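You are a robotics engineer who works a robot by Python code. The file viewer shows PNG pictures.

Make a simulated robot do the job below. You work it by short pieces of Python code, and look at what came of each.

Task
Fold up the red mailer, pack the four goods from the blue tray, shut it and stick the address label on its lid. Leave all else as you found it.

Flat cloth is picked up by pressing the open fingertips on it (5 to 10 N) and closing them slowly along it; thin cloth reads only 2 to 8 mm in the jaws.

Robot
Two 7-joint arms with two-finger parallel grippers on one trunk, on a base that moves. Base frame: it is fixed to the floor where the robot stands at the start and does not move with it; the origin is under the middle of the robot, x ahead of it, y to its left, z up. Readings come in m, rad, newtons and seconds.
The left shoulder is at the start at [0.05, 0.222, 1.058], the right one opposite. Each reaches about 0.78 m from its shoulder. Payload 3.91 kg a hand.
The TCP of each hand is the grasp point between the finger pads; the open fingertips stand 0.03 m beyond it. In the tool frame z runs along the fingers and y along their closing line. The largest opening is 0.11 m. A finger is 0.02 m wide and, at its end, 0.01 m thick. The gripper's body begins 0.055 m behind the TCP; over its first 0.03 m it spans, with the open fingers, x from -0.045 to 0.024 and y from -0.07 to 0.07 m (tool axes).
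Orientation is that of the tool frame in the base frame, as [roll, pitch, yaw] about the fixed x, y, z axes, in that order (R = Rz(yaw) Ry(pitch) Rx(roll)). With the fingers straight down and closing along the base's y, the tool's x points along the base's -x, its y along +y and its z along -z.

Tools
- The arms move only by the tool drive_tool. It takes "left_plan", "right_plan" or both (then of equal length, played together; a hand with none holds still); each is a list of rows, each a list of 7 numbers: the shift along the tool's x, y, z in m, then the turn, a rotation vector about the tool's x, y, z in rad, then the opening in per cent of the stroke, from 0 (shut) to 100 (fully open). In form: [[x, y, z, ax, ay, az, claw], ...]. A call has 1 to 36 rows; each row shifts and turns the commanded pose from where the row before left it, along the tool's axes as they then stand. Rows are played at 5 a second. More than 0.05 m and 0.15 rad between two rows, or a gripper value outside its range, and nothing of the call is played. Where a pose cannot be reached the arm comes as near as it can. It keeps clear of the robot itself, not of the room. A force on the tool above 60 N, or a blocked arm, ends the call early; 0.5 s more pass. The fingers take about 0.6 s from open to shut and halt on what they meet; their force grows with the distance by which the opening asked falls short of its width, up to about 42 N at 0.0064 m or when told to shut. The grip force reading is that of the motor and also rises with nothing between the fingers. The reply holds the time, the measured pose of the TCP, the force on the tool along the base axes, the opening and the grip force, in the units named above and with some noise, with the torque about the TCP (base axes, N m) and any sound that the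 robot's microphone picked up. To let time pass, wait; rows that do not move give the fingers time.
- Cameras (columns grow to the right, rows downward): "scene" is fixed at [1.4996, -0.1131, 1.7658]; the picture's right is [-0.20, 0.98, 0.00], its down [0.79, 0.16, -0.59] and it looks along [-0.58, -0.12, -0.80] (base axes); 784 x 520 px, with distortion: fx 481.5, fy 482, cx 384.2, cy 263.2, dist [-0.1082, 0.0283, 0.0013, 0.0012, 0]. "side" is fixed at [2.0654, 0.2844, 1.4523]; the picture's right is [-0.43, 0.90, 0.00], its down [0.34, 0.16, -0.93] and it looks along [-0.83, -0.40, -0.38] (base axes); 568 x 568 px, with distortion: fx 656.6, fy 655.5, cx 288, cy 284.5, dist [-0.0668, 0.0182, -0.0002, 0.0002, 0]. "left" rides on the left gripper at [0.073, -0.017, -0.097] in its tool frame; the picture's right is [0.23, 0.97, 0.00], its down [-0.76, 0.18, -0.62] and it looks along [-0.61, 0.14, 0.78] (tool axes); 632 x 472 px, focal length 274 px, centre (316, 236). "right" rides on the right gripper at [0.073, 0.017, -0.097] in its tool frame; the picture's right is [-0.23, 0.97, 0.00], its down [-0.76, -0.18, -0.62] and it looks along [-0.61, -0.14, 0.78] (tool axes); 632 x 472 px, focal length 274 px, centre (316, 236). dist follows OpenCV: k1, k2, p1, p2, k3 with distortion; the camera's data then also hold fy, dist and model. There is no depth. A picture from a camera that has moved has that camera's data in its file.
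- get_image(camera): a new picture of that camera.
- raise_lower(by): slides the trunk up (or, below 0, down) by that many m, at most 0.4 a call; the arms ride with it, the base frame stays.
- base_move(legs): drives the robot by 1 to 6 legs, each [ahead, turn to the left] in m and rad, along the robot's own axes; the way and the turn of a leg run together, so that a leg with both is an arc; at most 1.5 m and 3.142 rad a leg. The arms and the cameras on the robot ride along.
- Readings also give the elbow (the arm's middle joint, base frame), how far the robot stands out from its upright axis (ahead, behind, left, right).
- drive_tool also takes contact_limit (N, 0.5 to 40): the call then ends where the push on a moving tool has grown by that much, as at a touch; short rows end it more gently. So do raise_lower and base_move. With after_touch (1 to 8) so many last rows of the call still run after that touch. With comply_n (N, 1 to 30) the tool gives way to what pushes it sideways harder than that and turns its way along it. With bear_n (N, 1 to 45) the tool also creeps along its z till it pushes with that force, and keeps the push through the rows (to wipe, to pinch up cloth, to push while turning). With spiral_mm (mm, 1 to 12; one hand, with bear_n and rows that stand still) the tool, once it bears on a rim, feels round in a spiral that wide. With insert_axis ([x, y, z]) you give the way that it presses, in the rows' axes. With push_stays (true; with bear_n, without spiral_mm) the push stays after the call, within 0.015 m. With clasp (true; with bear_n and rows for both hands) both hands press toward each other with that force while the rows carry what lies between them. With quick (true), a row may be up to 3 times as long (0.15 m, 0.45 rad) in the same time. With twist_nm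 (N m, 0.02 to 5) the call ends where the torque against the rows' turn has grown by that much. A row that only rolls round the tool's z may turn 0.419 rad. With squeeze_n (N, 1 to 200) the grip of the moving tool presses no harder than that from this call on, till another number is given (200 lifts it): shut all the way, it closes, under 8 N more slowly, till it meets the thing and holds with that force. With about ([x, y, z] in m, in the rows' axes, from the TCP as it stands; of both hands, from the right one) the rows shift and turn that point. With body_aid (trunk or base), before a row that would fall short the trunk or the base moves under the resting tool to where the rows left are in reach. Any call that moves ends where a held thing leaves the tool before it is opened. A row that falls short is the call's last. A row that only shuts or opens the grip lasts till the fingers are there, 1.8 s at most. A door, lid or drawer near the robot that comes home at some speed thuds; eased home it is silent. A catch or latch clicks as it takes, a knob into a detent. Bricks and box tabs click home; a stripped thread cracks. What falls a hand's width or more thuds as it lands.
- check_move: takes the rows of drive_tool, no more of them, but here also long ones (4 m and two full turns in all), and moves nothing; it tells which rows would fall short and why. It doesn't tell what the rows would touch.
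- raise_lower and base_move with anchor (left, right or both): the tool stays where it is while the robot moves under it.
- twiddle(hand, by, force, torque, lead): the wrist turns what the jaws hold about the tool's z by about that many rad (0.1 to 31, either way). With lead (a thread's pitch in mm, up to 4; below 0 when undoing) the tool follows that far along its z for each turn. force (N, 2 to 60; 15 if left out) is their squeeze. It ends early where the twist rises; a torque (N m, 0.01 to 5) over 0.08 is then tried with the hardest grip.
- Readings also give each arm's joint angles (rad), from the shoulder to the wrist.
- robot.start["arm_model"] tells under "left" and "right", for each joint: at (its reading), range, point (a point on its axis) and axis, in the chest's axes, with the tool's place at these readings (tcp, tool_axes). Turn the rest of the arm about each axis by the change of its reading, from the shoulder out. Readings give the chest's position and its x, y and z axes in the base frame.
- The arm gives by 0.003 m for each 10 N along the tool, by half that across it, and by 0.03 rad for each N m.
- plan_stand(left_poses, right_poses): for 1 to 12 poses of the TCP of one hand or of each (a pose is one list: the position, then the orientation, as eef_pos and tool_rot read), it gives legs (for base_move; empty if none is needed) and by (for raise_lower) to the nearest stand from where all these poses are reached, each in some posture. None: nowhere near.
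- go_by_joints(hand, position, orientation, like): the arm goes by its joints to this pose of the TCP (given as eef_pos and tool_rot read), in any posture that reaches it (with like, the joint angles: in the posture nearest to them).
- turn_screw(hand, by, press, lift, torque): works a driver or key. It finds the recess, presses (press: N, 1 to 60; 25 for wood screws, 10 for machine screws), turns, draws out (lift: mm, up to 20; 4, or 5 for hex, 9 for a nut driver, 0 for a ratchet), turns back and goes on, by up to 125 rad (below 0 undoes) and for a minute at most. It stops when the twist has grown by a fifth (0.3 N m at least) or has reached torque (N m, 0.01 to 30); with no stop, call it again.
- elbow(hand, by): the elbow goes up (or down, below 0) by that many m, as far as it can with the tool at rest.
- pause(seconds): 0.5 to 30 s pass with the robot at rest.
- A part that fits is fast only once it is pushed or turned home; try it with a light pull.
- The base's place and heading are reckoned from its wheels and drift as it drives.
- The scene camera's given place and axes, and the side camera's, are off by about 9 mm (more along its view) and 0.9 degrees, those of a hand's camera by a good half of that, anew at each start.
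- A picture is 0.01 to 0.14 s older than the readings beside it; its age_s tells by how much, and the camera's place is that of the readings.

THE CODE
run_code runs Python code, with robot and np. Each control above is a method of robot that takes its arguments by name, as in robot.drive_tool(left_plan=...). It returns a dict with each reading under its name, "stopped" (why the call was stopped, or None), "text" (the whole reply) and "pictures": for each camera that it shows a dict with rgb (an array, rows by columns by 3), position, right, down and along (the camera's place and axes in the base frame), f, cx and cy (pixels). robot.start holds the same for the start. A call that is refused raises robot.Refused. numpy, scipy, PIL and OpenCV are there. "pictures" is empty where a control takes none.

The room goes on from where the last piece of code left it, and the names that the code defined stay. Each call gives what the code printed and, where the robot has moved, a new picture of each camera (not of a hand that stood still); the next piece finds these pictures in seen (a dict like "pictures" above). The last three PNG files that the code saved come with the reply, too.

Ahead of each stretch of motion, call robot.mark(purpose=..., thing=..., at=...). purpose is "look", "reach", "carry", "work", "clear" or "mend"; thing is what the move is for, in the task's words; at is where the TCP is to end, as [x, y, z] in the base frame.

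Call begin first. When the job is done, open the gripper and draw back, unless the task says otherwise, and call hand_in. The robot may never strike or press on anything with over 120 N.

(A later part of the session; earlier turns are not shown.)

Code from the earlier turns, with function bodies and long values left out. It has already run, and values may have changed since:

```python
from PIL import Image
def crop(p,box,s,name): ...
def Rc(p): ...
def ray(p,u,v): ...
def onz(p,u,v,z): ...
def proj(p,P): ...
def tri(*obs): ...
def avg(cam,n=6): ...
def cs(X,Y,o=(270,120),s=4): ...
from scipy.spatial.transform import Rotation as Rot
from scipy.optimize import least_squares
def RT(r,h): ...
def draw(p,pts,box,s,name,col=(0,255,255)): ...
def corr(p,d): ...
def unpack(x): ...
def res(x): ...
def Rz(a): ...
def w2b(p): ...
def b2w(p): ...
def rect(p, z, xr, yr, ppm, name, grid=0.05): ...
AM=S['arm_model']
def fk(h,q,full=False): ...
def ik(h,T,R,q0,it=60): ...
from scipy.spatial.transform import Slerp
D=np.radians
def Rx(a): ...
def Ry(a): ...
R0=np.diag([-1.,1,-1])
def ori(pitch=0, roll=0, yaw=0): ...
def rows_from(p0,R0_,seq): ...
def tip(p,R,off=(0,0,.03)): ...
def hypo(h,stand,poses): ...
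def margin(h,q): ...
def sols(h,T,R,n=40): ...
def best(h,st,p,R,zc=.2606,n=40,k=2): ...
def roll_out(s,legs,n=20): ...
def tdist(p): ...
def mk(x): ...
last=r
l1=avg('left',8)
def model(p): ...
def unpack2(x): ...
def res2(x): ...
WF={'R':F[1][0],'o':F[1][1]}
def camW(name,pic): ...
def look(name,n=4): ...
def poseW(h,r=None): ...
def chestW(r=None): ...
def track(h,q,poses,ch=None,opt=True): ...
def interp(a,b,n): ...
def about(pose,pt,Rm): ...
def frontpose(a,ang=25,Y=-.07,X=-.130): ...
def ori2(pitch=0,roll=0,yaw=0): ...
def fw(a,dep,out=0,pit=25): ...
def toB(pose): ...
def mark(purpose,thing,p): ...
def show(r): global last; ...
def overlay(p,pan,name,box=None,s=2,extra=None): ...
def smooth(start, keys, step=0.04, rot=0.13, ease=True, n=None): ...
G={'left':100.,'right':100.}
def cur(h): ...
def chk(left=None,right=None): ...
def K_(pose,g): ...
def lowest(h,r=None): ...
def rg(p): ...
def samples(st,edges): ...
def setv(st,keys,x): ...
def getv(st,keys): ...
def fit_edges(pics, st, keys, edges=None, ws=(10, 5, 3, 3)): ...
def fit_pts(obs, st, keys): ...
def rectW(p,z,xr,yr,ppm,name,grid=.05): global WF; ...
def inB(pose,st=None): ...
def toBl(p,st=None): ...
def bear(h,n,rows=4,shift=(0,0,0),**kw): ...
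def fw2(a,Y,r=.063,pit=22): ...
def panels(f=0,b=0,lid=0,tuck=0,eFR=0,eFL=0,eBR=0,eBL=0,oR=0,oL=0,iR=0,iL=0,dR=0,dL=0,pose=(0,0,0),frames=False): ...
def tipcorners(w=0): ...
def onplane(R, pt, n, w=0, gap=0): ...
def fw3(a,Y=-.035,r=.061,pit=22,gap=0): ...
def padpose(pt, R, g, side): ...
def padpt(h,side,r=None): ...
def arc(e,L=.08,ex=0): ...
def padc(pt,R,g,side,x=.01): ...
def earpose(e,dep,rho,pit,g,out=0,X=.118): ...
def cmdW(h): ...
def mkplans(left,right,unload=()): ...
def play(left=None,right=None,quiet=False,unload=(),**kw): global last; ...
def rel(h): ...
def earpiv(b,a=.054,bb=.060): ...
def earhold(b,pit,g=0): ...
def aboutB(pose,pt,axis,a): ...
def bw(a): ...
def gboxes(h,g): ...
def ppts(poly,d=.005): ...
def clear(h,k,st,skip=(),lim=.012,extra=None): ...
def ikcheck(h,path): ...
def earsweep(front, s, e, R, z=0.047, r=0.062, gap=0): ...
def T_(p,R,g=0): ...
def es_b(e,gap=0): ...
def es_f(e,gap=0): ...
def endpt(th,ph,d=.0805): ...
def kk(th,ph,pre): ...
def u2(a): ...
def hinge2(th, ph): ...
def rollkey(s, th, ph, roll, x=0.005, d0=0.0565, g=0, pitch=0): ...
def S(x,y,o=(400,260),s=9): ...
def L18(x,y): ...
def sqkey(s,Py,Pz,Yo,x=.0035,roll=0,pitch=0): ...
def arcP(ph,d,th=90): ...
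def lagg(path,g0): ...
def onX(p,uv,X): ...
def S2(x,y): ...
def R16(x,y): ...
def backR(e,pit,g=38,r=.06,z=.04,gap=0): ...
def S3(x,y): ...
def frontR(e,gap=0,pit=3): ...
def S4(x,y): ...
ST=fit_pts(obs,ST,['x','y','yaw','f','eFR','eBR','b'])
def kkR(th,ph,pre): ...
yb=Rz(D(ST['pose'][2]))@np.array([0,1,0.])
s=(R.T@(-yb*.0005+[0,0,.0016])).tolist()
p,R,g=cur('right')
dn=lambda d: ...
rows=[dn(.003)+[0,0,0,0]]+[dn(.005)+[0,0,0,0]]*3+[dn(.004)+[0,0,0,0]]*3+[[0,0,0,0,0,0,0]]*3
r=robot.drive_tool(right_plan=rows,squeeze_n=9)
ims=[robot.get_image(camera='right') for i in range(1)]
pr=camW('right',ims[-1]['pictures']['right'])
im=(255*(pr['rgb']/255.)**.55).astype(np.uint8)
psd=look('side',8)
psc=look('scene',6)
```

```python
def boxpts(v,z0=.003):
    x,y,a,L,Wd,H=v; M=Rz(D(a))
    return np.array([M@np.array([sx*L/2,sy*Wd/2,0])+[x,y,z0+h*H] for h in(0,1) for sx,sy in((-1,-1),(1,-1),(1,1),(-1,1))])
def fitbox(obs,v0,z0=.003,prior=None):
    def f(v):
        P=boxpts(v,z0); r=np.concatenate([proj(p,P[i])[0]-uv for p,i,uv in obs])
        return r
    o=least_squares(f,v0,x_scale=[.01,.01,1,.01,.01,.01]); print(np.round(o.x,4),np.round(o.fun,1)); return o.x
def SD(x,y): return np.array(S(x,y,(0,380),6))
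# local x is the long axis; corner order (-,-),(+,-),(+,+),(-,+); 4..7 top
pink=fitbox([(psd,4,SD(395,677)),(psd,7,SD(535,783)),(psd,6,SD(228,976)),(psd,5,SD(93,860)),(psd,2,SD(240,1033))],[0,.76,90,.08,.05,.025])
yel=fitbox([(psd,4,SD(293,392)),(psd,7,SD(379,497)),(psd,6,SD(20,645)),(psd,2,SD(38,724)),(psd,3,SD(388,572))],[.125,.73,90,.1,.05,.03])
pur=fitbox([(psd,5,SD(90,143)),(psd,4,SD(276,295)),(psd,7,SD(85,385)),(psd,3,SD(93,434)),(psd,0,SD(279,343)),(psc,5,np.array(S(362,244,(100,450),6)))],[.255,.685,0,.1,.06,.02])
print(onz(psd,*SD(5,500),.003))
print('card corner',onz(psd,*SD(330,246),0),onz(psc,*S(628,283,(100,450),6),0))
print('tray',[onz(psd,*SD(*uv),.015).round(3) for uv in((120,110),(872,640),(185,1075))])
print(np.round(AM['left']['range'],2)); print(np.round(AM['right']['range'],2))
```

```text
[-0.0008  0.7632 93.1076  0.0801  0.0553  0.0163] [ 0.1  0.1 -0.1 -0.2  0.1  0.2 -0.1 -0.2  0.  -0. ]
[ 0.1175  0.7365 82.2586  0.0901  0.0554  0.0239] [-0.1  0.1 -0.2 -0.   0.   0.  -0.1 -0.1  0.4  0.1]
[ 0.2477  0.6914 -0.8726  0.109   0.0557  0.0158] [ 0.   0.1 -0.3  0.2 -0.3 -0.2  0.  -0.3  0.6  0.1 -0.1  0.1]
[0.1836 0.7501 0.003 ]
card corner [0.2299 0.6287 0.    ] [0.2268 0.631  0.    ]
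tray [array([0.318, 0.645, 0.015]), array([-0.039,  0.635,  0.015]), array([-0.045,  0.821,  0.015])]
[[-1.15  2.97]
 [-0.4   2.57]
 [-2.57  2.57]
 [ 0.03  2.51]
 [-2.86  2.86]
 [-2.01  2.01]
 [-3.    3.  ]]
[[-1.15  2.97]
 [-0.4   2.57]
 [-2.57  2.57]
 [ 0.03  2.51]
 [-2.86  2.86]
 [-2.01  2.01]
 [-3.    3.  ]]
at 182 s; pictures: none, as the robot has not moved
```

```python
c0,C0=chestW()
t,r_,pts,axs=fk('right',np.array(last['right_joint angles']),True); print('wrist to tcp',np.linalg.norm(t-pts[5]),np.linalg.norm(t-pts[6]),'shoulder',pts[0],pts[1])
def el(a): return np.array([-np.cos(D(a)),0,np.sin(D(a))])
def en(a): return np.array([-np.sin(D(a)),0,-np.cos(D(a))])
HL=np.array([.088,0,.080])
def frameZX(z,x):
    z=np.array(z,float); z/=np.linalg.norm(z); x=np.array(x,float); x-=z*(x@z); x/=np.linalg.norm(x); return np.c_[x,np.cross(z,x),z]
def flapc(s,a,g): return HL+.118*el(a)+.07*np.sin(D(g))*en(a)+[0,s*(.118+.07*np.cos(D(g))),0]
def inS(pose,bp): return inB(pose,{'pose':bp})
def dense(keys,n=4):
    out=[keys[0]]
    for a,b in zip(keys,keys[1:]):
        sl=Slerp([0,1],Rot.from_matrix([a[1],b[1]]))
        out+=[(a[0]+(b[0]-a[0])*u,sl(u).as_matrix()) for u in np.linspace(0,1,n+1)[1:]]
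    return out
def ev(h,keys,ch,q=None,skip=0,n=4):
    t=track(h,np.array(last[h+'_joint angles']) if q is None else q,dense(keys,n),ch)
    t2=t[skip*n:]; m=np.array([margin(h,x[0]) for x in t2])
    return 'err %.4f'%max(x[1] for x in t2),np.round(m.min(0),2),np.round(t[-1][0],2)
FG=((107,0),(100,50),(85,82),(60,93),(35,96))
for adv,bp in((.0,(0,.013,-4)),(0,(.0,.13,-5)),(.055,(.04,.13,-5)),(.055,(.05,.2,-3)),(0,(.04,.13,-5))):
    ch=(c0+C0[:,0]*adv,C0); print('--- adv',adv,bp)
    for h,s in(('left',1),('right',-1)):
        st0=inS(tip((0,s*.2,.15),ori(10,0)),bp)
        Rr=ori(0,-s*45); ks=[st0]+[inS(tip(flapc(s,a,g),Rr),bp) for a,g in FG]
        print(h,'flap 45',ev(h,ks,ch,skip=1))
    def tk(a,b,sg,skew=0):
        d=el(a-b); p=HL+.165*el(a)+.025*d+[0,-.085,0]
        return inS(tip(p,frameZX(np.array([0,1.,0])*np.cos(D(skew))+d*np.sin(D(skew)),sg*d)),bp)
    TK=((35,0),(36,35),(35,70),(32,104),(18,104))
    print('tuck cam tip side',ev('right',ks+[tk(a,b,1) for a,b in TK],ch,skip=6))
    print('tuck cam hinge side',ev('right',ks+[tk(35,-70,1)]+[tk(a,b,-1) for a,b in TK],ch,skip=7))
```

```text
wrist to tcp 0.1900000484677358 0.13499999999999993 shoulder [ 0.05   -0.1578  0.    ] [ 0.05   -0.2222  0.    ]
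--- adv 0.0 (0, 0.013, -4)
left flap 45 ('err 0.0001', array([1.37, 1.19, 1.17, 0.3 , 1.23, 0.77, 0.71]), array([ 1.36,  0.82, -1.39,  2.21, -1.63,  0.89, -1.63]))
right flap 45 ('err 0.0062', array([1.1 , 0.84, 0.44, 0.17, 0.04, 0.08, 2.63]), array([ 1.21,  1.25, -1.18,  1.78,  2.21, -1.38,  0.3 ]))
tuck cam tip side ('err 0.0002', array([1.38, 1.15, 2.22, 0.79, 0.16, 0.37, 1.72]), array([ 0.23,  0.78, -0.07,  1.62,  2.38, -1.63, -1.28]))
tuck cam hinge side ('err 0.1864', array([1.39, 1.21, 1.24, 0.8 , 0.02, 0.4 , 0.02]), array([ 0.24,  0.81, -0.11,  1.62,  2.41, -1.61,  1.83]))
--- adv 0 (0.0, 0.13, -5)
left flap 45 ('err 0.0001', array([1.36, 1.3 , 1.23, 0.19, 1.55, 0.63, 0.48]), array([ 1.13,  1.26, -1.15,  2.32, -1.31,  0.95, -2.08]))
right flap 45 ('err 0.0002', array([1.4 , 1.04, 1.35, 0.48, 0.68, 0.35, 2.24]), array([ 1.12,  1.07, -1.08,  2.04,  2.  , -1.2 ,  0.71]))
tuck cam tip side ('err 0.0002', array([1.32, 1.  , 1.98, 0.48, 0.25, 0.65, 1.86]), array([ 0.17,  0.62, -0.18,  1.93,  2.18, -1.34, -1.15]))
tuck cam hinge side ('err 0.1813', array([1.36, 1.15, 1.48, 0.45, 0.02, 0.76, 0.02]), array([ 0.2 ,  0.74, -0.3 ,  1.93,  2.28, -1.24,  1.91]))
--- adv 0.055 (0.04, 0.13, -5)
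left flap 45 ('err 0.0001', array([1.36, 1.23, 1.23, 0.14, 1.58, 0.63, 0.48]), array([ 1.1 ,  1.33, -1.13,  2.37, -1.28,  0.93, -2.1 ]))
right flap 45 ('err 0.0001', array([1.42, 1.09, 1.37, 0.41, 0.69, 0.39, 2.19]), array([ 1.11,  1.08, -1.08,  2.11,  1.97, -1.17,  0.76]))
tuck cam tip side ('err 0.0002', array([1.27, 1.01, 1.97, 0.41, 0.25, 0.69, 1.87]), array([ 0.12,  0.63, -0.18,  2.  ,  2.16, -1.31, -1.14]))
tuck cam hinge side ('err 0.1749', array([1.31, 1.16, 1.52, 0.37, 0.02, 0.81, 0.02]), array([ 0.16,  0.76, -0.3 ,  2.  ,  2.28, -1.2 ,  1.91]))
--- adv 0.055 (0.05, 0.2, -3)
left flap 45 ('err 0.0001', array([1.34, 0.96, 1.21, 0.17, 1.83, 0.53, 0.35]), array([ 1.03,  1.61, -1.1 ,  2.34, -1.03,  0.93, -2.44]))
right flap 45 ('err 0.0001', array([1.39, 0.95, 1.31, 0.42, 0.71, 0.49, 2.04]), array([ 1.19,  0.86, -1.18,  2.09,  1.85, -1.12,  0.94]))
tuck cam tip side ('err 0.0002', array([1.4 , 0.95, 1.82, 0.4 , 0.46, 0.85, 1.91]), array([ 0.25,  0.57, -0.42,  2.01,  2.06, -1.15, -1.1 ]))
tuck cam hinge side ('err 0.1721', array([1.51, 1.12, 1.28, 0.34, 0.02, 1.01, 0.02]), array([ 0.35,  0.72, -0.6 ,  2.01,  2.22, -1.  ,  1.94]))
--- adv 0 (0.04, 0.13, -5)
left flap 45 ('err 0.0001', array([1.35, 1.32, 1.23, 0.35, 1.6 , 0.56, 0.38]), array([ 1.16,  1.19, -1.15,  2.16, -1.26,  1.  , -2.18]))
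right flap 45 ('err 0.0001', array([1.34, 0.83, 1.33, 0.57, 0.7 , 0.27, 2.29]), array([ 1.17,  0.95, -1.11,  1.87,  1.99, -1.24,  0.67]))
tuck cam tip side ('err 0.0002', array([1.47, 0.96, 1.94, 0.63, 0.33, 0.64, 1.84]), array([ 0.31,  0.58, -0.27,  1.78,  2.17, -1.36, -1.16]))
tuck cam hinge side ('err 0.1925', array([1.51, 1.09, 1.37, 0.64, 0.02, 0.74, 0.02]), array([ 0.36,  0.68, -0.39,  1.78,  2.27, -1.27,  1.91]))
at 182 s; pictures: none, as the robot has not moved
```

```python
psc=look('scene',6)
ST['pose']=(-.0112,.0138,-4.1)
ST=fit_edges([psc],ST,['lid','tuck'] if 'tuck' in ST else ['lid'],{'tuck':[0,1,2,3,4],'dL':[2,3,4,5],'dR':[3,4,5]})
ST.setdefault('tuck',0); ST.setdefault('dL',0); ST.setdefault('dR',0)
st=fit_edges([psc,look('side',4)],ST,['lid','tuck','dL','dR'],{'tuck':[0,1,2,3,4],'dL':[2,3,4,5],'dR':[3,4,5]})
overlay(psc,panels(**st),'a.png',box=(340,140,530,330),s=5)
ST=st; al=180-ST['b']-ST['lid']; HL=np.array([.084+.078*np.cos(D(ST['b'])),0,.0011+.078*np.sin(D(ST['b']))]); print(al,HL)
def tuckpinch(a,b,g,ins=.022,skew=20,r=.043,H=None):
    H=HL if H is None else H
    d=el(a-b); z=np.array([0,1.,0])*np.cos(D(skew))-d*np.sin(D(skew))
    p=H+.165*el(a)+r*d+[0,-.112,0]+z*ins
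    return K_(tip(p,frameZX(z,d)),g)
def toBoxPose(h):
    p,R=poseW(h); M=Rz(-D(ST['pose'][2])); return (toBl(p),M@R,G[h])
r0=toBoxPose('right'); r0=(r0[0]+[0,0,.001],r0[1],0)
Rw=r0[1]; kpre=tuckpinch(al,0,45,ins=-.028)
sl=Slerp([0,1],Rot.from_matrix([Rw,kpre[1]]))
kB=[K_(tip((.012,-.1255,.05),Rw),28),K_(tip((.0,-.13,.105),sl(.05).as_matrix()),32),K_(tip((.03,-.16,.19),sl(.45).as_matrix()),40),K_(tip((.09,-.16,.265),sl(.82).as_matrix()),45),kpre]
pB=smooth(r0,kB,step=.035,rot=.135); print(len(pB))
st0={**ST,'pose':(0,0,0)}
for k in pB: print(np.round(k[0]+k[1][:,2]*.03,3),round(k[2]),clear('right',k,st0,lim=.008))
for b in (0,40,80,105,122): print(b,clear('right',tuckpinch(al-b/25,b,2),{**st0,'tuck':b,'lid':ST['lid']+b/25},skip=('tuck',),lim=.015))
```

```text
fit {'lid': -12.34} n [47] med 0.44
fit {'lid': -12.25, 'tuck': -0.07, 'dL': -0.37, 'dR': -2.8} n [47, 3] med 0.3
107.66514238991884 [0.0914 0.     0.0788]
21
[ 0.016 -0.125  0.03 ] 13 [('eFR', 'tip+', 8), ('eFR', 'tip-', 7), ('eFR', 'f+', 7), ('eFR', 'f-', 5), ('eBR', 'tip+', 7), ('eBR', 'tip-', 5), ('eBR', 'f+', 7), ('eBR', 'f-', 5), ('oR', 'tip-', 1), ('oR', 'f-', 1), ('iR', 'tip+', 2), ('iR', 'f+', 2)]
[ 0.009 -0.126  0.064] 29 []
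[ 0.001 -0.129  0.098] 31 []
[-0.001 -0.132  0.117] 33 []
[ 0.    -0.137  0.131] 34 []
[ 0.003 -0.142  0.144] 35 []
[ 0.008 -0.147  0.154] 36 []
[ 0.014 -0.152  0.164] 37 []
[ 0.02  -0.156  0.174] 38 []
[ 0.027 -0.159  0.184] 39 []
[ 0.033 -0.16   0.195] 40 []
[ 0.039 -0.161  0.207] 41 []
[ 0.046 -0.162  0.22 ] 42 []
[ 0.054 -0.162  0.232] 43 []
[ 0.064 -0.162  0.243] 43 []
[ 0.074 -0.161  0.254] 44 []
[ 0.087 -0.16   0.263] 45 []
[ 0.102 -0.158  0.271] 45 []
[ 0.122 -0.151  0.278] 45 []
[ 0.145 -0.143  0.284] 45 []
[ 0.157 -0.138  0.286] 45 []
0 []
40 []
80 []
105 []
122 [('dR', 'body', 2)]
at 182 s; pictures: a.png
```

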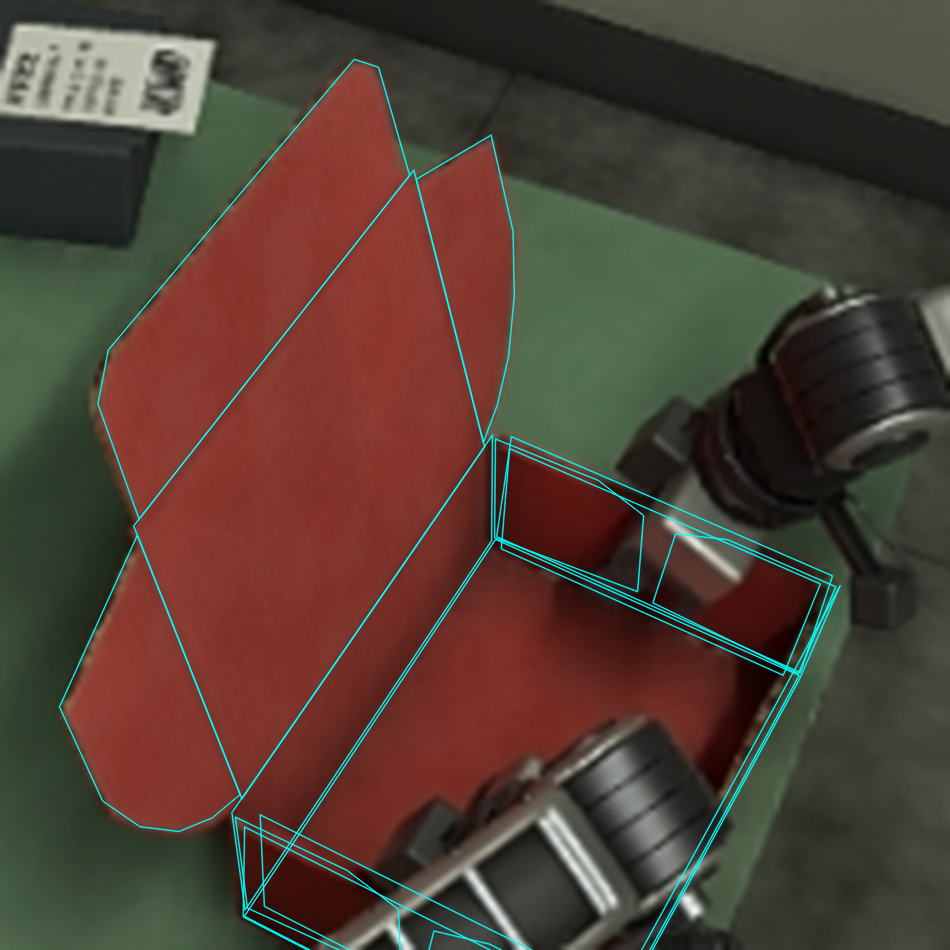

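```python
def tuckpinch(a,b,g,ins=.022,skew=22,r=.044,s=1):
    d=el(a-b); z=np.array([0,-s,0.])*np.cos(D(skew))-d*np.sin(D(skew))
    p=HL+.165*el(a)+r*d+[0,s*.112,0]+z*ins
    return K_(tip(p,frameZX(z,d)),g)
l0=toBoxPose('left'); r0=toBoxPose('right'); Rw=l0[1]; kpre=tuckpinch(al,0,45,ins=-.028)
sl=Slerp([0,1],Rot.from_matrix([Rw,kpre[1]])); print('turn',np.degrees(Rot.from_matrix(Rw.T@kpre[1]).magnitude()))
kB=[K_(tip((.008,.1255,.05),Rw),28),K_(tip((.0,.13,.105),sl(.07).as_matrix()),32),K_(tip((.03,.16,.19),sl(.45).as_matrix()),40),K_(tip((.09,.16,.265),sl(.82).as_matrix()),45),kpre]
pB=smooth(l0,kB,step=.035,rot=.14); N=len(pB)
bp0=np.array(ST['pose']); bp1=np.array([-.004,.112,-5.])
def sstep(u): u=np.clip(u,0,1); return u*u*(3-2*u)
bps=[bp0+(bp1-bp0)*sstep((i+1-4)/9) for i in range(N)]
pathL=[K_(inS(k[:2],tuple(b)),k[2]) for k,b in zip(pB,bps)]
rB=(r0[0]+[0,0,.001],r0[1]); pathR=[K_(inS(rB,tuple(b)),0) for b in bps]
tkp=[K_(inS(tuckpinch(al-b/25,b,2)[:2],tuple(bp1)),2) for b in range(0,123,8)]
tl=ikcheck('left',pathL+tkp); tr=ikcheck('right',pathR)
print(np.round(tl[N-1][0],2),np.round(tl[-1][0],2),np.round(tr[-1][0],2)); print('elbow',[np.round(t[2],2) for t in tl[::6]])
for k in pB: 
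    c=clear('left',k,st0,lim=.008)
    if c: print(np.round(k[0]+k[1][:,2]*.03,3),c[-4:])
for b in (0,105,122): print(b,clear('left',tuckpinch(al-b/25,b,2),{**st0,'tuck':b,'lid':ST['lid']+b/25},skip=('tuck',),lim=.015))
chk(left=pathL,right=pathR)
```

```text
turn 132.4275760787083
left ik err 0.0002 min margins [1.04 0.68 0.78 0.43 0.9  0.48 0.35] at [ 5  0  0 33  0 12 35]
right ik err 0.0002 min margins [1.61 1.2  1.05 0.33 1.83 0.52 1.75] at [19 12 19  9  0 11 19]
[ 1.66  0.81 -1.34  1.14 -0.52  1.37 -0.84] [ 0.51  0.87 -0.43  2.06 -1.16  0.46 -2.65] [ 1.36  0.8  -1.51  2.17  0.98 -1.44  1.26]
elbow [array([0.  , 0.41, 0.29]), array([-0.03,  0.52,  0.35]), array([-0.06,  0.6 ,  0.31]), array([-0.04,  0.57,  0.29]), array([-0.06,  0.6 ,  0.26]), array([-0.1 ,  0.64,  0.22])]
[0.011 0.125 0.031] [('oL', 'tip+', 2), ('oL', 'f+', 2), ('iL', 'tip-', 2), ('iL', 'f-', 2)]
0 []
105 []
122 [('dL', 'body', 2)]
check: every row is in reach
at 182 s; pictures: scene, side
```

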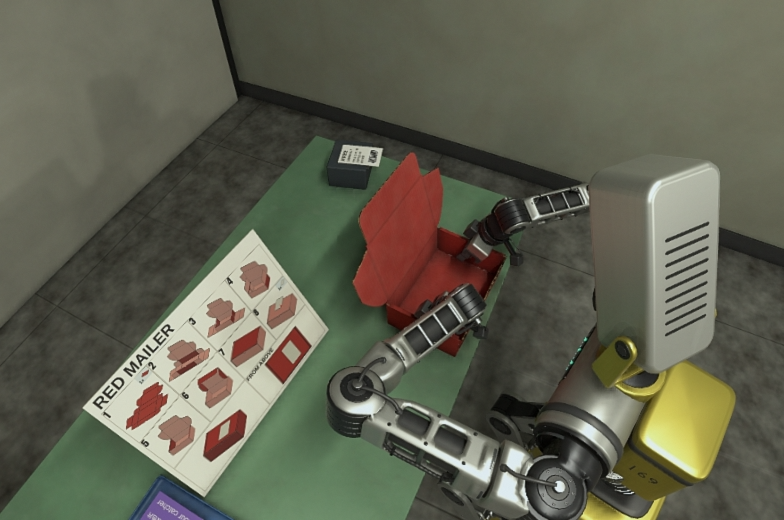

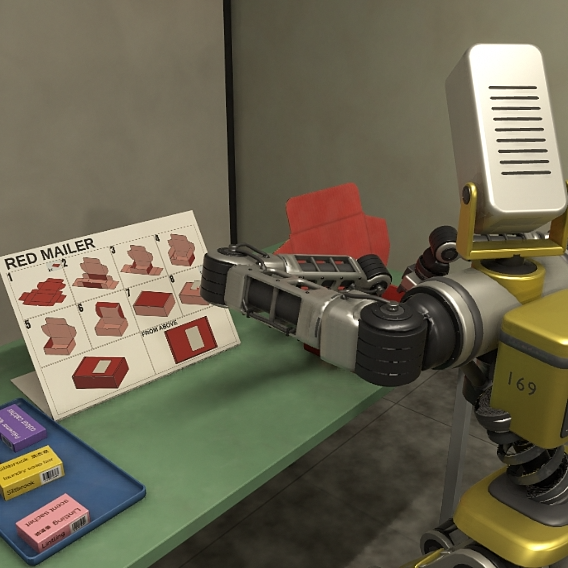

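```python
def cmdW(h):
    p,R=poseW(h); F=WF['R'].T@np.array(last[h+'_wrist_force']); T=WF['R'].T@np.array(last[h+'_ft_torque'])
    if np.linalg.norm(F)<2.5: return p,R
    return p-F*[.0003,.0003,.00047], Rot.from_rotvec(-.02*T).as_matrix()@R
cR=cmdW('right'); pR0=poseW('right')
pathL=[K_(poseW('left'),22)]+[(k[0],k[1],max(k[2],28)) for k in pathL]
pathR=[K_(cR,0),K_(cR,0),K_(((cR[0]+pR0[0])/2,pR0[1]),0)]+pathR[2:]
print(len(pathL),len(pathR))
mark('carry','the folded mailer, to the packing place',pathR[-1][0])
r=play(left=pathL,right=pathR,unload=('left','right'),squeeze_n=30)
ST['pose']=tuple(bp1); rel('left'); rel('right')
if not r['stopped']:
    c,C=chestW(); mark('carry','the folded mailer, to the packing place',poseW('right')[0]+C[:,0]*.055)
    p_before=poseW('right')[0]
    r=robot.base_move(legs=[[.055,0]]); show(r)
    dp=poseW('right')[0]-p_before; print(dp); ST['pose']=(bp1[0]+dp[0],bp1[1]+dp[1],bp1[2]); rel('left'); rel('right')
psc=look('scene',4); pl=look('left',3)
overlay(psc,panels(**ST),'a.png',box=(280,150,520,400),s=4); overlay(pl,panels(**ST),'b.png',s=1.6)
```

```text
21 21
t 187.1 stopped: None
left tcp [0.1757 0.2629 0.2975] tip [0.1696 0.2356 0.2867] F [ 0.1 -0.4 -0.1] T [-0.01  0.01 -0.04] open 0.0488 grip 0.1 q [ 1.56  0.76 -1.13  1.11 -0.67  1.44 -0.77]
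right tcp [-0.0083 -0.0138  0.0415] tip [ 0.0043 -0.0149  0.0144] F [-0.6 -1.7  4.4] T [-0.02 -0.34 -0.1 ] open 0.0089 grip 23.7 q [ 1.2   0.79 -1.34  2.18  0.94 -1.53  1.19]
  >> left joints allow a turn about the tool's z of: [2.443, -4.189]
  >> right joints allow a turn about the tool's z of: [2.269, -4.712]
  >> stops so far: 1, the hardest at 79 N
left tip in blank [0.1622 0.1383 0.2867] yaw,pitch,roll [126.9 -61.5  40.8]
right tip in blank [ 0.0193 -0.1257  0.0144] yaw,pitch,roll [-0. 25. -0.]
t 188.3 stopped: None
left tcp [0.2271 0.2504 0.2974] tip [0.221  0.2231 0.2866] F [0.2 0.8 0.1] T [ 0.04 -0.04 -0.02] open 0.0488 grip 0.1 q [ 1.56  0.76 -1.13  1.11 -0.67  1.44 -0.77]
right tcp [ 0.0431 -0.0252  0.041 ] tip [ 0.0557 -0.0262  0.0138] F [ 0.6 -0.3  3.4] T [-0.   -0.33 -0.06] open 0.0089 grip 23.5 q [ 1.2   0.79 -1.34  2.18  0.94 -1.53  1.19]
  >> stops so far: 1, the hardest at 79 N
[ 0.0515 -0.0113 -0.0005]
left tip in blank [0.1622 0.1371 0.2866] yaw,pitch,roll [126.7 -61.6  40.7]
right tip in blank [ 0.0193 -0.1257  0.0138] yaw,pitch,roll [ 0.  24.9  0.1]
at 188 s; pictures: scene, right, left, side, a.png, b.png
```

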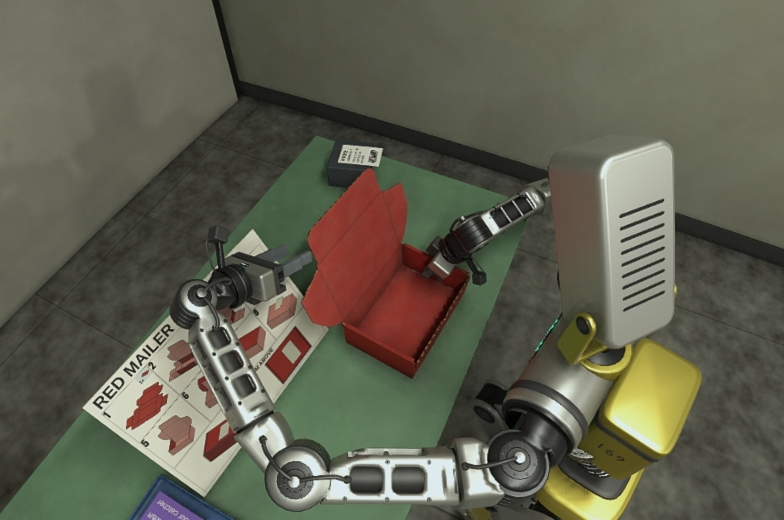

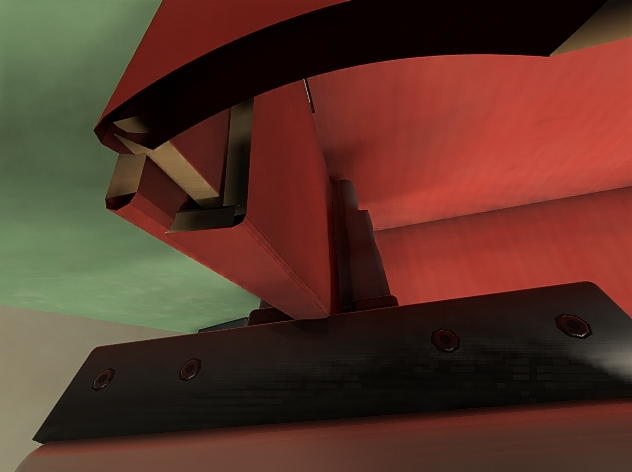

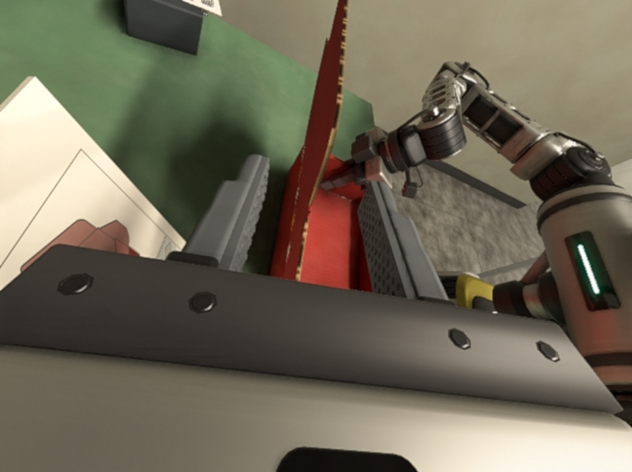

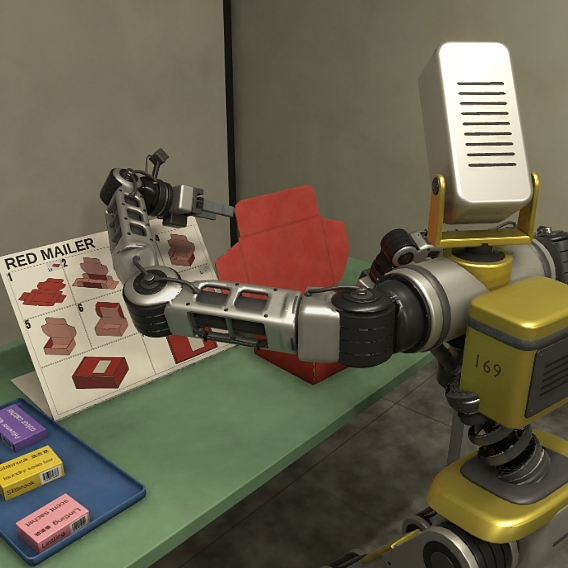

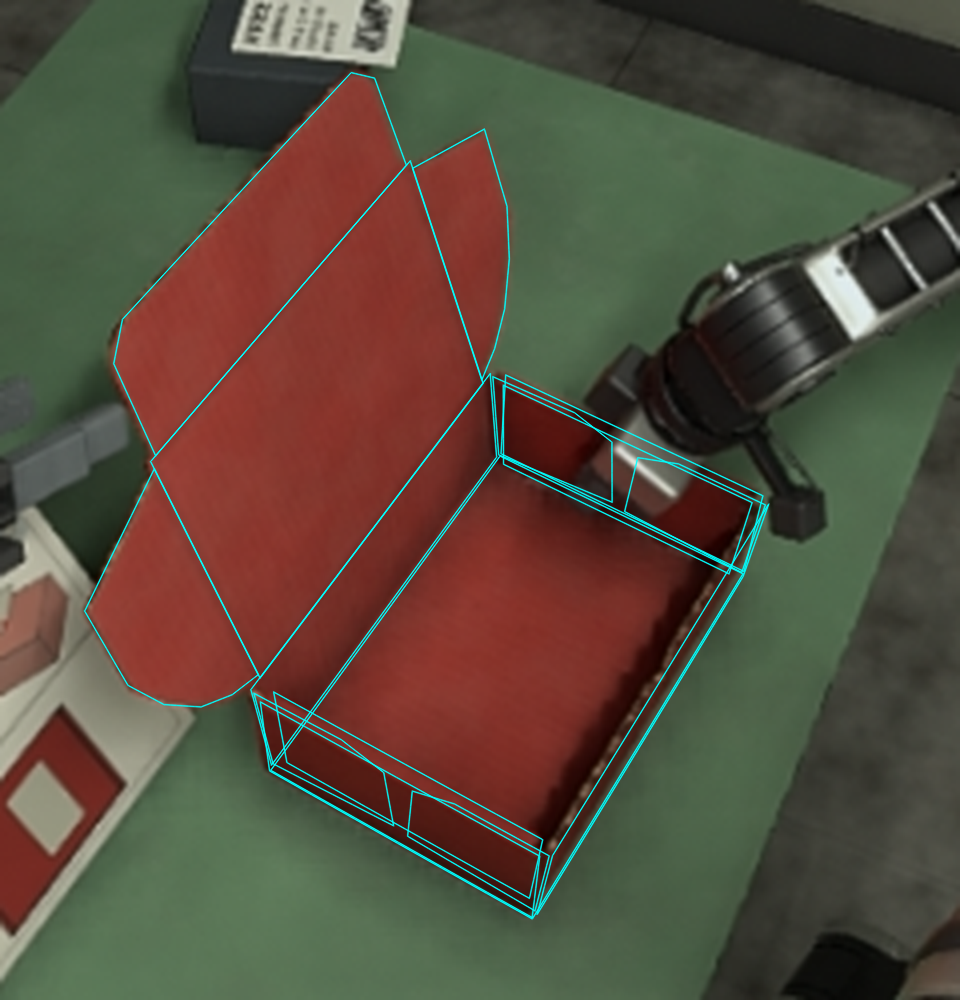

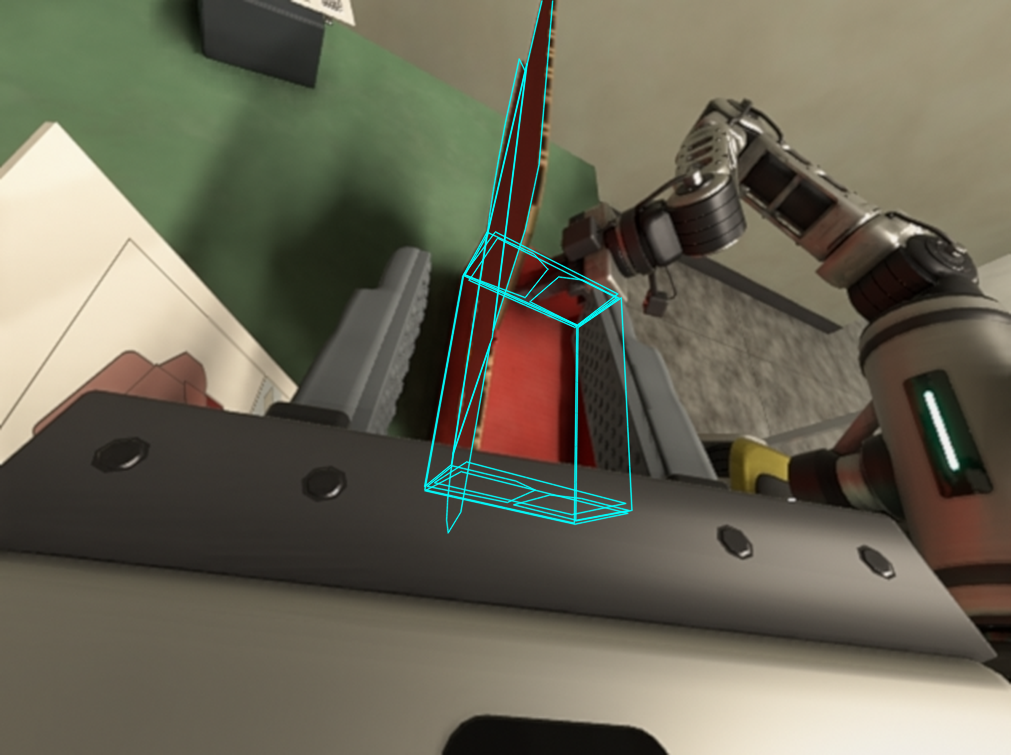

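```python
def TP(a,b,g,**k): return K_(inB(tuckpinch(a,b,g,**k)[:2]),g)
kin=TP(al,0,0); pR,RR,_=cur('right')
path=smooth(cur('left'),[TP(al,0,30,ins=.008),TP(al,0,16)],step=.02)+[kin,kin]
mark('reach','tuck flap of the lid',kin[0])
r=play(left=path,right=[(pR-[0,0,.005],RR,0)]); rel('left')
if .001<r['left_opening']<.004:
    keys=[TP(al-b/22,b,0) for b in (15,30,45,60,75,90,105,121)]
    pf=smooth(cur('left'),keys,step=.03,rot=.135); print(len(pf))
    mark('work','tuck flap of the lid',pf[-1][0])
    r=play(left=pf); rel('left')
    pl=look('left',2); psc=look('scene',3); st={**ST,'tuck':121,'lid':ST['lid']+5.5}
    overlay(psc,panels(**st),'a.png',box=(280,150,520,400),s=4)
```

```text
t 190.2 stopped: None
left tcp [0.2118 0.2051 0.2817] tip [0.206  0.1777 0.2711] F [0.7 0.2 1.3] T [ 0.05 -0.08  0.02] open 0.0019 grip 41.7 q [ 1.51  0.74 -1.14  1.24 -0.7   1.29 -0.72]
right tcp [ 0.0431 -0.0252  0.041 ] tip [ 0.0556 -0.0261  0.0138] F [-0.3 -0.7 11.7] T [-0.01  0.21 -0.02] open 0.0089 grip 24.2 q [ 1.2   0.79 -1.34  2.17  0.94 -1.53  1.19]
  >> left joints allow a turn about the tool's z of: [2.443, -4.363]
  >> right joints allow a turn about the tool's z of: [2.443, -4.712]
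  >> stops so far: 1, the hardest at 79 N
left tip in blank [0.1513 0.0906 0.2711] yaw,pitch,roll [126.7 -62.2  40.1]
18
t 194.1 stopped: None
left tcp [0.1392 0.2119 0.2247] tip [0.1473 0.1832 0.2283] F [0.3 1.3 2.8] T [ 0.02  0.05 -0.27] open 0.0019 grip 25.5 q [ 0.56  0.95 -0.51  2.07 -1.01  0.39 -2.78]
right tcp [ 0.0431 -0.0251  0.041 ] tip [ 0.0556 -0.026   0.0138] F [-0.6 -2.  10.9] T [-0.04  0.21 -0.03] open 0.0089 grip 24.0 q [ 1.21  0.79 -1.33  2.17  0.95 -1.53  1.19]
  >> left joints allow a turn about the tool's z of: [0.349, -6.283]
  >> stops so far: 1, the hardest at 79 N
left tip in blank [0.0922 0.0909 0.2283] yaw,pitch,roll [ 22.8  17.5 -97.2]
at 194 s; pictures: scene, left, side, a.png
```

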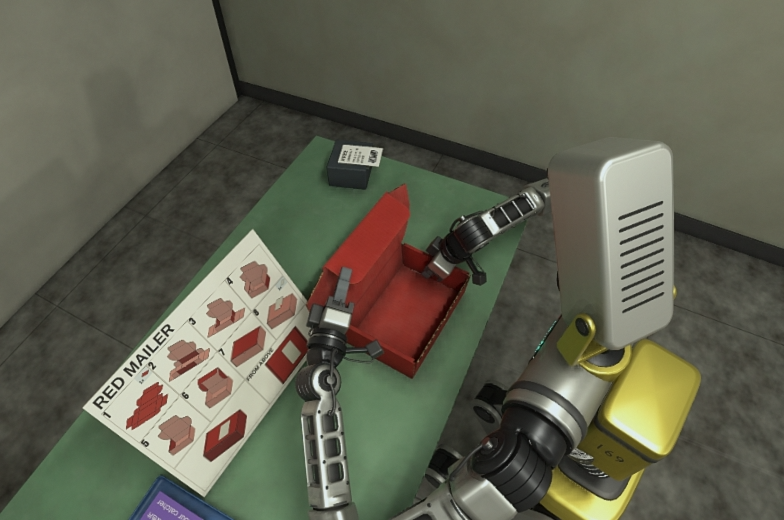

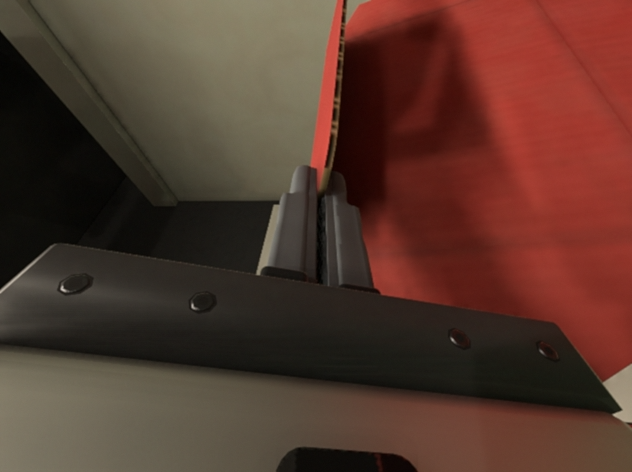

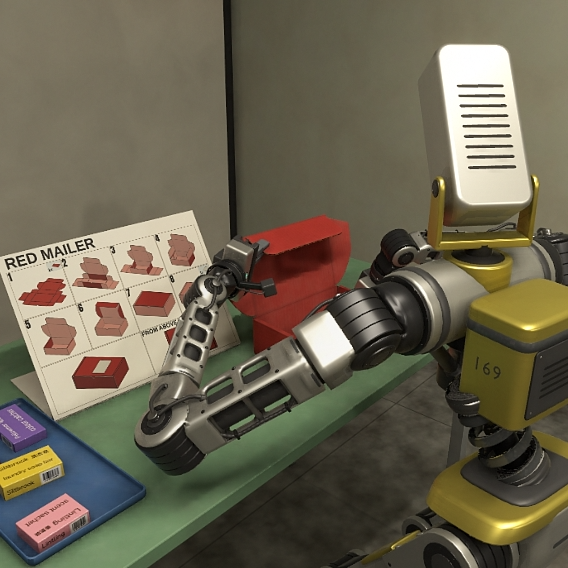

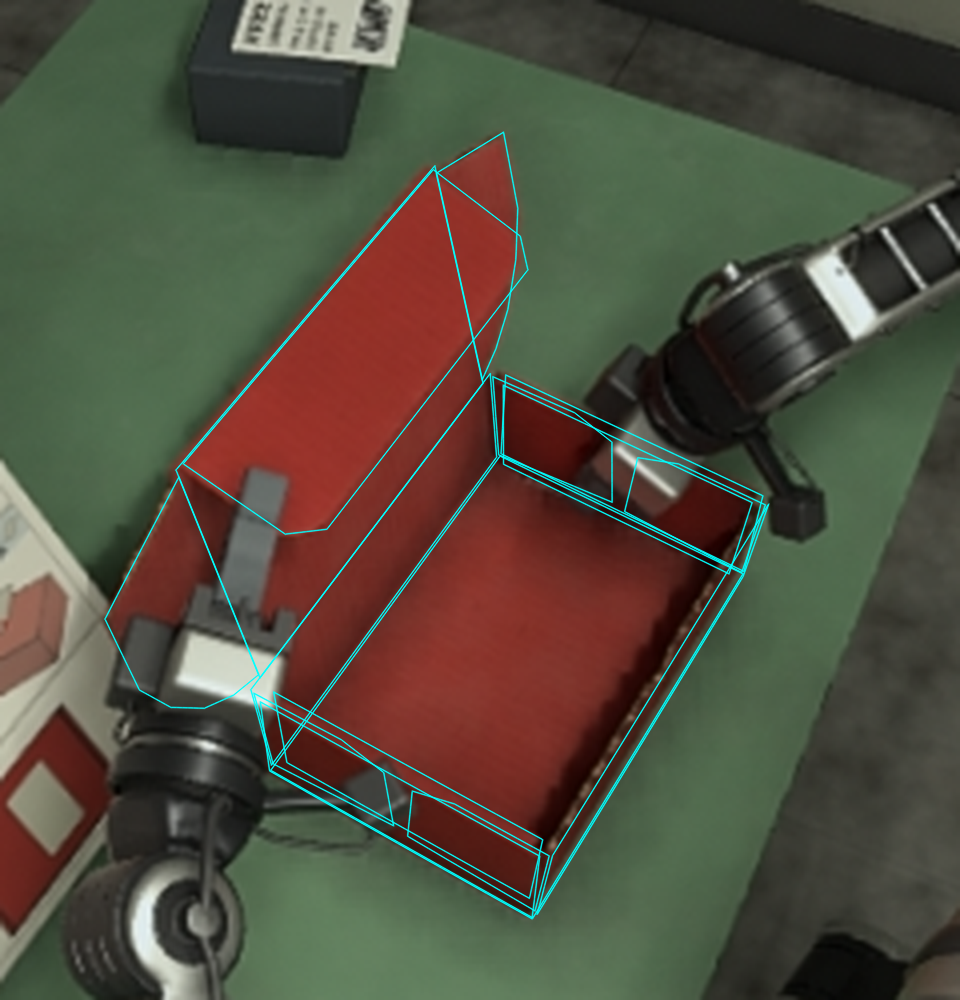

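```python
def flapkey(s,a,gm,pre=0,along=.120,u=.013,roll=45,pitch=0,H=None):
    # the rounded back corner of the inner finger against a dust flap: lid at a, flap at gm
    H=HL if H is None else H
    R=ori(pitch,-s*roll,0); f=np.sin(D(gm))*en(a)+[0,s*np.cos(D(gm)),0]
    e=H+along*el(a)+[0,s*.118,0]+.0695*f
    w=np.clip((gm-86)/6,0,1); rear=(1-w)*(e+[u,0,0])+w*(H+(along-.004)*el(a)+[0,s*.118,0]+(.0695-u+.001)*f)
    cc=rear+[-.01,s*(.005-pre),0]
    return K_(tip(cc,R,(0,-s*.005,.025)),0)
def FK_(*a,**k): return K_(inB(flapkey(*a,**k)[:2]),0)
pL,RL,_=cur('left'); up=RL[:,1]*np.sign(RL[2,1]); fw=RL[:,0]
Rt=ori(18,0,0); sl=Slerp([0,1],Rot.from_matrix([RL,Rt]))
kL=[(pL+up*.012+fw*.002,RL,30),(pL+up*.026+fw*.002-RL[:,2]*.008,RL,62),(pL+up*.03-RL[:,2]*.05,sl(.1).as_matrix(),62),
    (np.array([.105,.40,.235]),sl(.5).as_matrix(),65),(np.array([.11,.58,.19]),sl(.88).as_matrix(),70),(np.array([.135,.70,.15]),Rt,72)]
p1=smooth(cur('left'),kL[:2],step=.008,ease=False); pathL=p1+smooth(p1[-1],kL[2:],step=.042,rot=.14)
Rw=toBoxPose('right')[1]; kw=flapkey(-1,al,0,pre=-.018)
kR=[T_((.008,-.1255,.05),Rw,28),T_((0,-.133,.105),ori(21,5),28),T_((.045,-.195,.15),ori(10,27),12),K_(inB(kw[:2]),0)]
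cR=cmdW('right'); pR=smooth(K_(poseW('right'),28),kR,step=.03)
pathR=[K_(cR,0)]*(len(p1)+1)+[K_(poseW('right'),22)]+pR
print(len(p1),len(pathL),len(pathR))
tl=ikcheck('left',pathL); tr=ikcheck('right',pathR); print([np.round(t[2],2) for t in tl[::4]])
for k in pathL[:9]: print(np.round(toBl(k[0]+k[1][:,2]*.03),3),round(k[2]),clear('left',k,{**ST,'tuck':60},lim=.008))
for k in pR: print(np.round(toBl(k[0]+k[1][:,2]*.03),3),round(k[2]),clear('right',k,{**ST,'tuck':60},lim=.008)[-2:])
chk(left=pathL,right=pathR)
```

```text
4 19 17
left ik err 0.0215 min margins [0.02 1.15 1.01 0.32 1.18 0.23 0.02] at [17 18 17  6 18 15 17]
right ik err 0.0001 min margins [1.36 1.04 1.11 0.28 0.7  0.28 1.75] at [16 16  5  7 16 16  7]
[array([-0.08,  0.6 ,  0.1 ]), array([-0.1 ,  0.61,  0.1 ]), array([-0.15,  0.68,  0.19]), array([-0.17,  0.69,  0.2 ]), array([-0.19,  0.69,  0.21])]
[0.089 0.09  0.235] 17 []
[0.086 0.09  0.241] 34 []
[0.082 0.093 0.246] 48 []
[0.079 0.098 0.251] 62 []
[0.073 0.114 0.249] 62 []
[0.064 0.146 0.245] 62 []
[0.058 0.175 0.24 ] 63 []
[0.054 0.203 0.234] 63 []
[0.049 0.232 0.227] 64 []
[ 0.014 -0.125  0.028] 28 []
[ 0.007 -0.125  0.056] 28 []
[ 0.002 -0.129  0.087] 28 [('iR', 'tip+', 7)]
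[ 0.    -0.135  0.11 ] 27 []
[ 0.009 -0.152  0.125] 22 []
[ 0.025 -0.176  0.137] 17 []
[ 0.043 -0.194  0.149] 13 []
[ 0.062 -0.202  0.16 ] 9 []
[ 0.087 -0.208  0.171] 5 []
[ 0.115 -0.211  0.181] 2 []
[ 0.131 -0.21   0.186] 0 []
check: left hand would fall short: row 18, 19 (row 18: joint 7 at its end (1 is at the shoulder); short by 0.005 m and 0.0 rad; another posture of the arm reaches the last pose; with body_aid the robot looks for a place from which the rows are in reach)
at 194 s; pictures: scene, side
```

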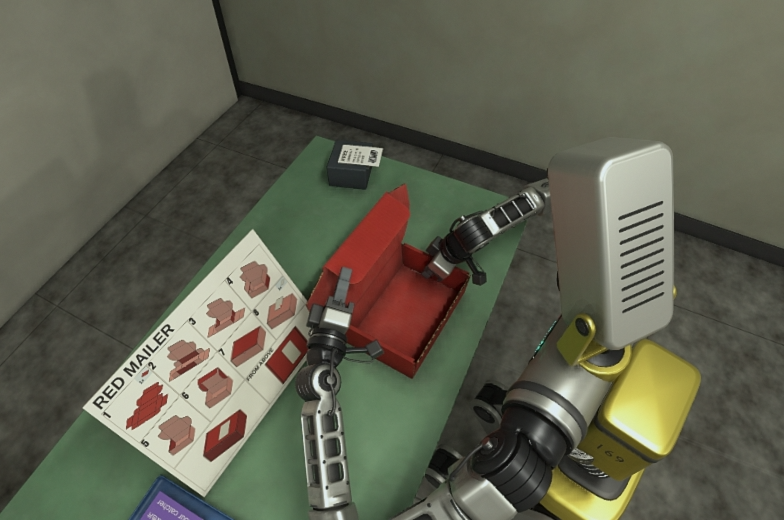

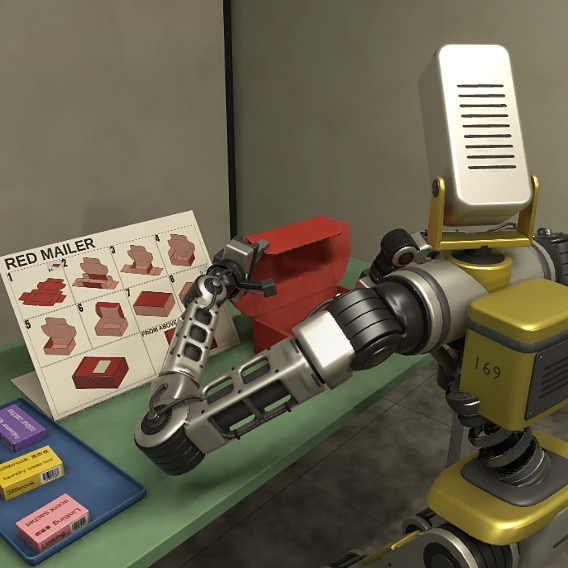

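```python
for t in tl[::2]: print(np.round(t[0],2),round(t[1],4))
c,C=chestW(); print(c)
def best(h,p,R,n=14,branch=None):
    T=C.T@(p-c); RR=C.T@R; out=[]
    for q in sols(h,T,RR,n):
        for i in range(12): q=track(h,q,[(p,R)])[0][0]
        out.append(q)
    res={}
    for q in out:
        key=(int(np.sign(q[5])),int(np.sign(q[2]))); m=np.delete(margin(h,q),3).min()
        if key not in res or m>res[key][0]: res[key]=(round(m,2),np.round(q,2).tolist())
    return res
for name,p,pit in(('purple',(.235,.69,.038),18),('red',(.215,.775,.038),20),('box',(.05,.10,.04),15)):
    for yaw in(0,180):
        print(name,yaw,best('left',np.array(p),Ry(D(-pit))@Rz(D(yaw))@R0))
for name,p,a in(('yellow',(.117,.7365,.038),82),('pink',(0,.763,.038),93)):
    for yaw in(a,a-180):
        print(name,yaw,best('left',np.array(p),Rz(D(yaw))@R0))
```

```text
[ 0.53  0.91 -0.45  2.08 -1.13  0.43 -2.67] 0.0
[ 0.5   0.87 -0.36  2.11 -1.24  0.49 -2.55] 0.0002
[ 0.45  0.94 -0.26  2.16 -1.26  0.56 -2.47] 0.0001
[ 0.32  1.2  -0.02  2.2  -1.17  0.75 -2.4 ] 0.0001
[ 0.14  1.33  0.27  2.17 -1.16  1.   -2.37] 0.0001
[ 0.05  1.34  0.48  2.1  -1.23  1.33 -2.38] 0.0
[-0.06  1.34  0.67  2.   -1.35  1.62 -2.5 ] 0.0001
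[-0.3   1.35  0.88  1.91 -1.53  1.76 -2.7 ] 0.0001
[-0.53  1.35  1.03  1.75 -1.67  1.75 -2.93] 0.0002
[-1.13  1.41  1.45  1.63 -1.68  1.57 -2.98] 0.0215
[-0.3399  0.1986  0.2559]
purple 0 {(1, -1): (np.float64(0.29), [-0.79, 2.28, -0.27, 1.19, -0.24, 0.65, 2.65]), (-1, 1): (np.float64(0.59), [1.49, 0.24, 1.6, 1.19, -1.21, -1.42, -1.23]), (1, 1): (np.float64(0.67), [1.69, 0.27, 1.85, 1.19, 1.66, 1.23, 1.86]), (-1, -1): (np.float64(0.67), [0.7, 1.31, -0.55, 1.19, 1.32, -1.34, -0.02])}
purple 180 {(-1, -1): (np.float64(0.16), [-0.75, 2.15, -0.11, 1.19, 2.56, -0.7, 2.84]), (1, 1): (np.float64(0.68), [1.72, 0.28, 1.89, 1.19, 1.61, 1.19, -1.28]), (1, -1): (np.float64(0.83), [1.34, 1.4, -1.42, 1.19, -1.58, 1.17, 0.01]), (-1, 1): (np.float64(0.64), [1.55, 0.24, 1.68, 1.19, -1.3, -1.36, 1.89])}
red 0 {(1, -1): (np.float64(0.35), [-0.81, 2.05, -0.17, 0.93, -0.35, 0.79, 2.5]), (-1, 1): (np.float64(0.59), [1.47, 0.52, 1.6, 0.93, -1.15, -1.42, -1.26]), (-1, -1): (np.float64(0.15), [-1.0, 2.32, -0.62, 0.93, -2.59, -0.83, -1.06])}
red 180 {(1, 1): (np.float64(0.36), [-0.79, 1.92, 0.08, 0.93, -0.71, 0.86, -0.49]), (-1, 1): (np.float64(0.68), [1.58, 0.53, 1.75, 0.93, -1.35, -1.32, 1.84]), (1, -1): (np.float64(0.76), [0.75, 1.38, -0.63, 0.93, -1.66, 1.25, -0.31])}
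box 0 {(-1, -1): (np.float64(0.56), [1.66, 0.2, -1.77, 1.82, 1.36, -1.45, 1.87]), (1, -1): (np.float64(0.59), [1.72, 0.19, -1.83, 1.82, -1.74, 1.39, -1.26])}
box 180 {(1, -1): (np.float64(0.59), [1.7, 0.19, -1.81, 1.82, -1.75, 1.41, 1.88]), (-1, -1): (np.float64(0.6), [1.7, 0.19, -1.81, 1.82, 1.39, -1.41, -1.26])}
yellow 82 {(-1, 1): (np.float64(0.63), [1.67, 0.35, 1.77, 1.3, -1.73, -1.38, 0.03]), (-1, -1): (np.float64(0.67), [0.08, 1.71, -0.36, 1.3, 1.78, -1.34, 1.33]), (1, -1): (np.float64(0.58), [0.53, 1.63, -0.69, 1.3, -1.48, 1.42, -1.8]), (1, 1): (np.float64(0.42), [-0.36, 1.46, 0.41, 1.3, -1.69, 1.59, -1.8])}
yellow -98 {(1, 1): (np.float64(0.71), [1.75, 0.36, 1.84, 1.3, 1.31, 1.3, 0.05]), (-1, -1): (np.float64(0.58), [0.59, 1.63, -0.75, 1.3, 1.66, -1.43, -1.8]), (1, -1): (np.float64(0.71), [-0.01, 1.74, -0.33, 1.3, -1.3, 1.3, 1.32]), (-1, 1): (np.float64(0.03), [1.06, 0.4, 1.19, 1.3, -0.92, -1.95, -2.97])}
pink 93 {(-1, 1): (np.float64(0.73), [1.79, 0.44, 1.77, 1.62, -1.76, -1.27, -0.16]), (-1, -1): (np.float64(0.56), [1.01, 2.0, -1.38, 1.62, 1.79, -1.25, 1.45]), (1, -1): (np.float64(0.56), [0.96, 2.01, -1.35, 1.62, -1.33, 1.23, -1.7]), (1, 1): (np.float64(0.04), [1.61, 0.41, 1.68, 1.62, 1.54, 1.44, 2.96])}
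pink -87 {(-1, -1): (np.float64(0.54), [0.8, 2.02, -1.28, 1.62, 1.89, -1.15, -1.72]), (-1, 1): (np.float64(0.19), [-0.84, 1.06, 1.15, 1.62, 1.24, -1.82, -1.73]), (1, 1): (np.float64(0.73), [1.92, 0.47, 1.83, 1.62, 1.25, 1.15, -0.13]), (1, -1): (np.float64(0.57), [1.14, 1.99, -1.44, 1.62, -1.4, 1.3, 1.46])}
at 194 s; pictures: none, as the robot has not moved
```

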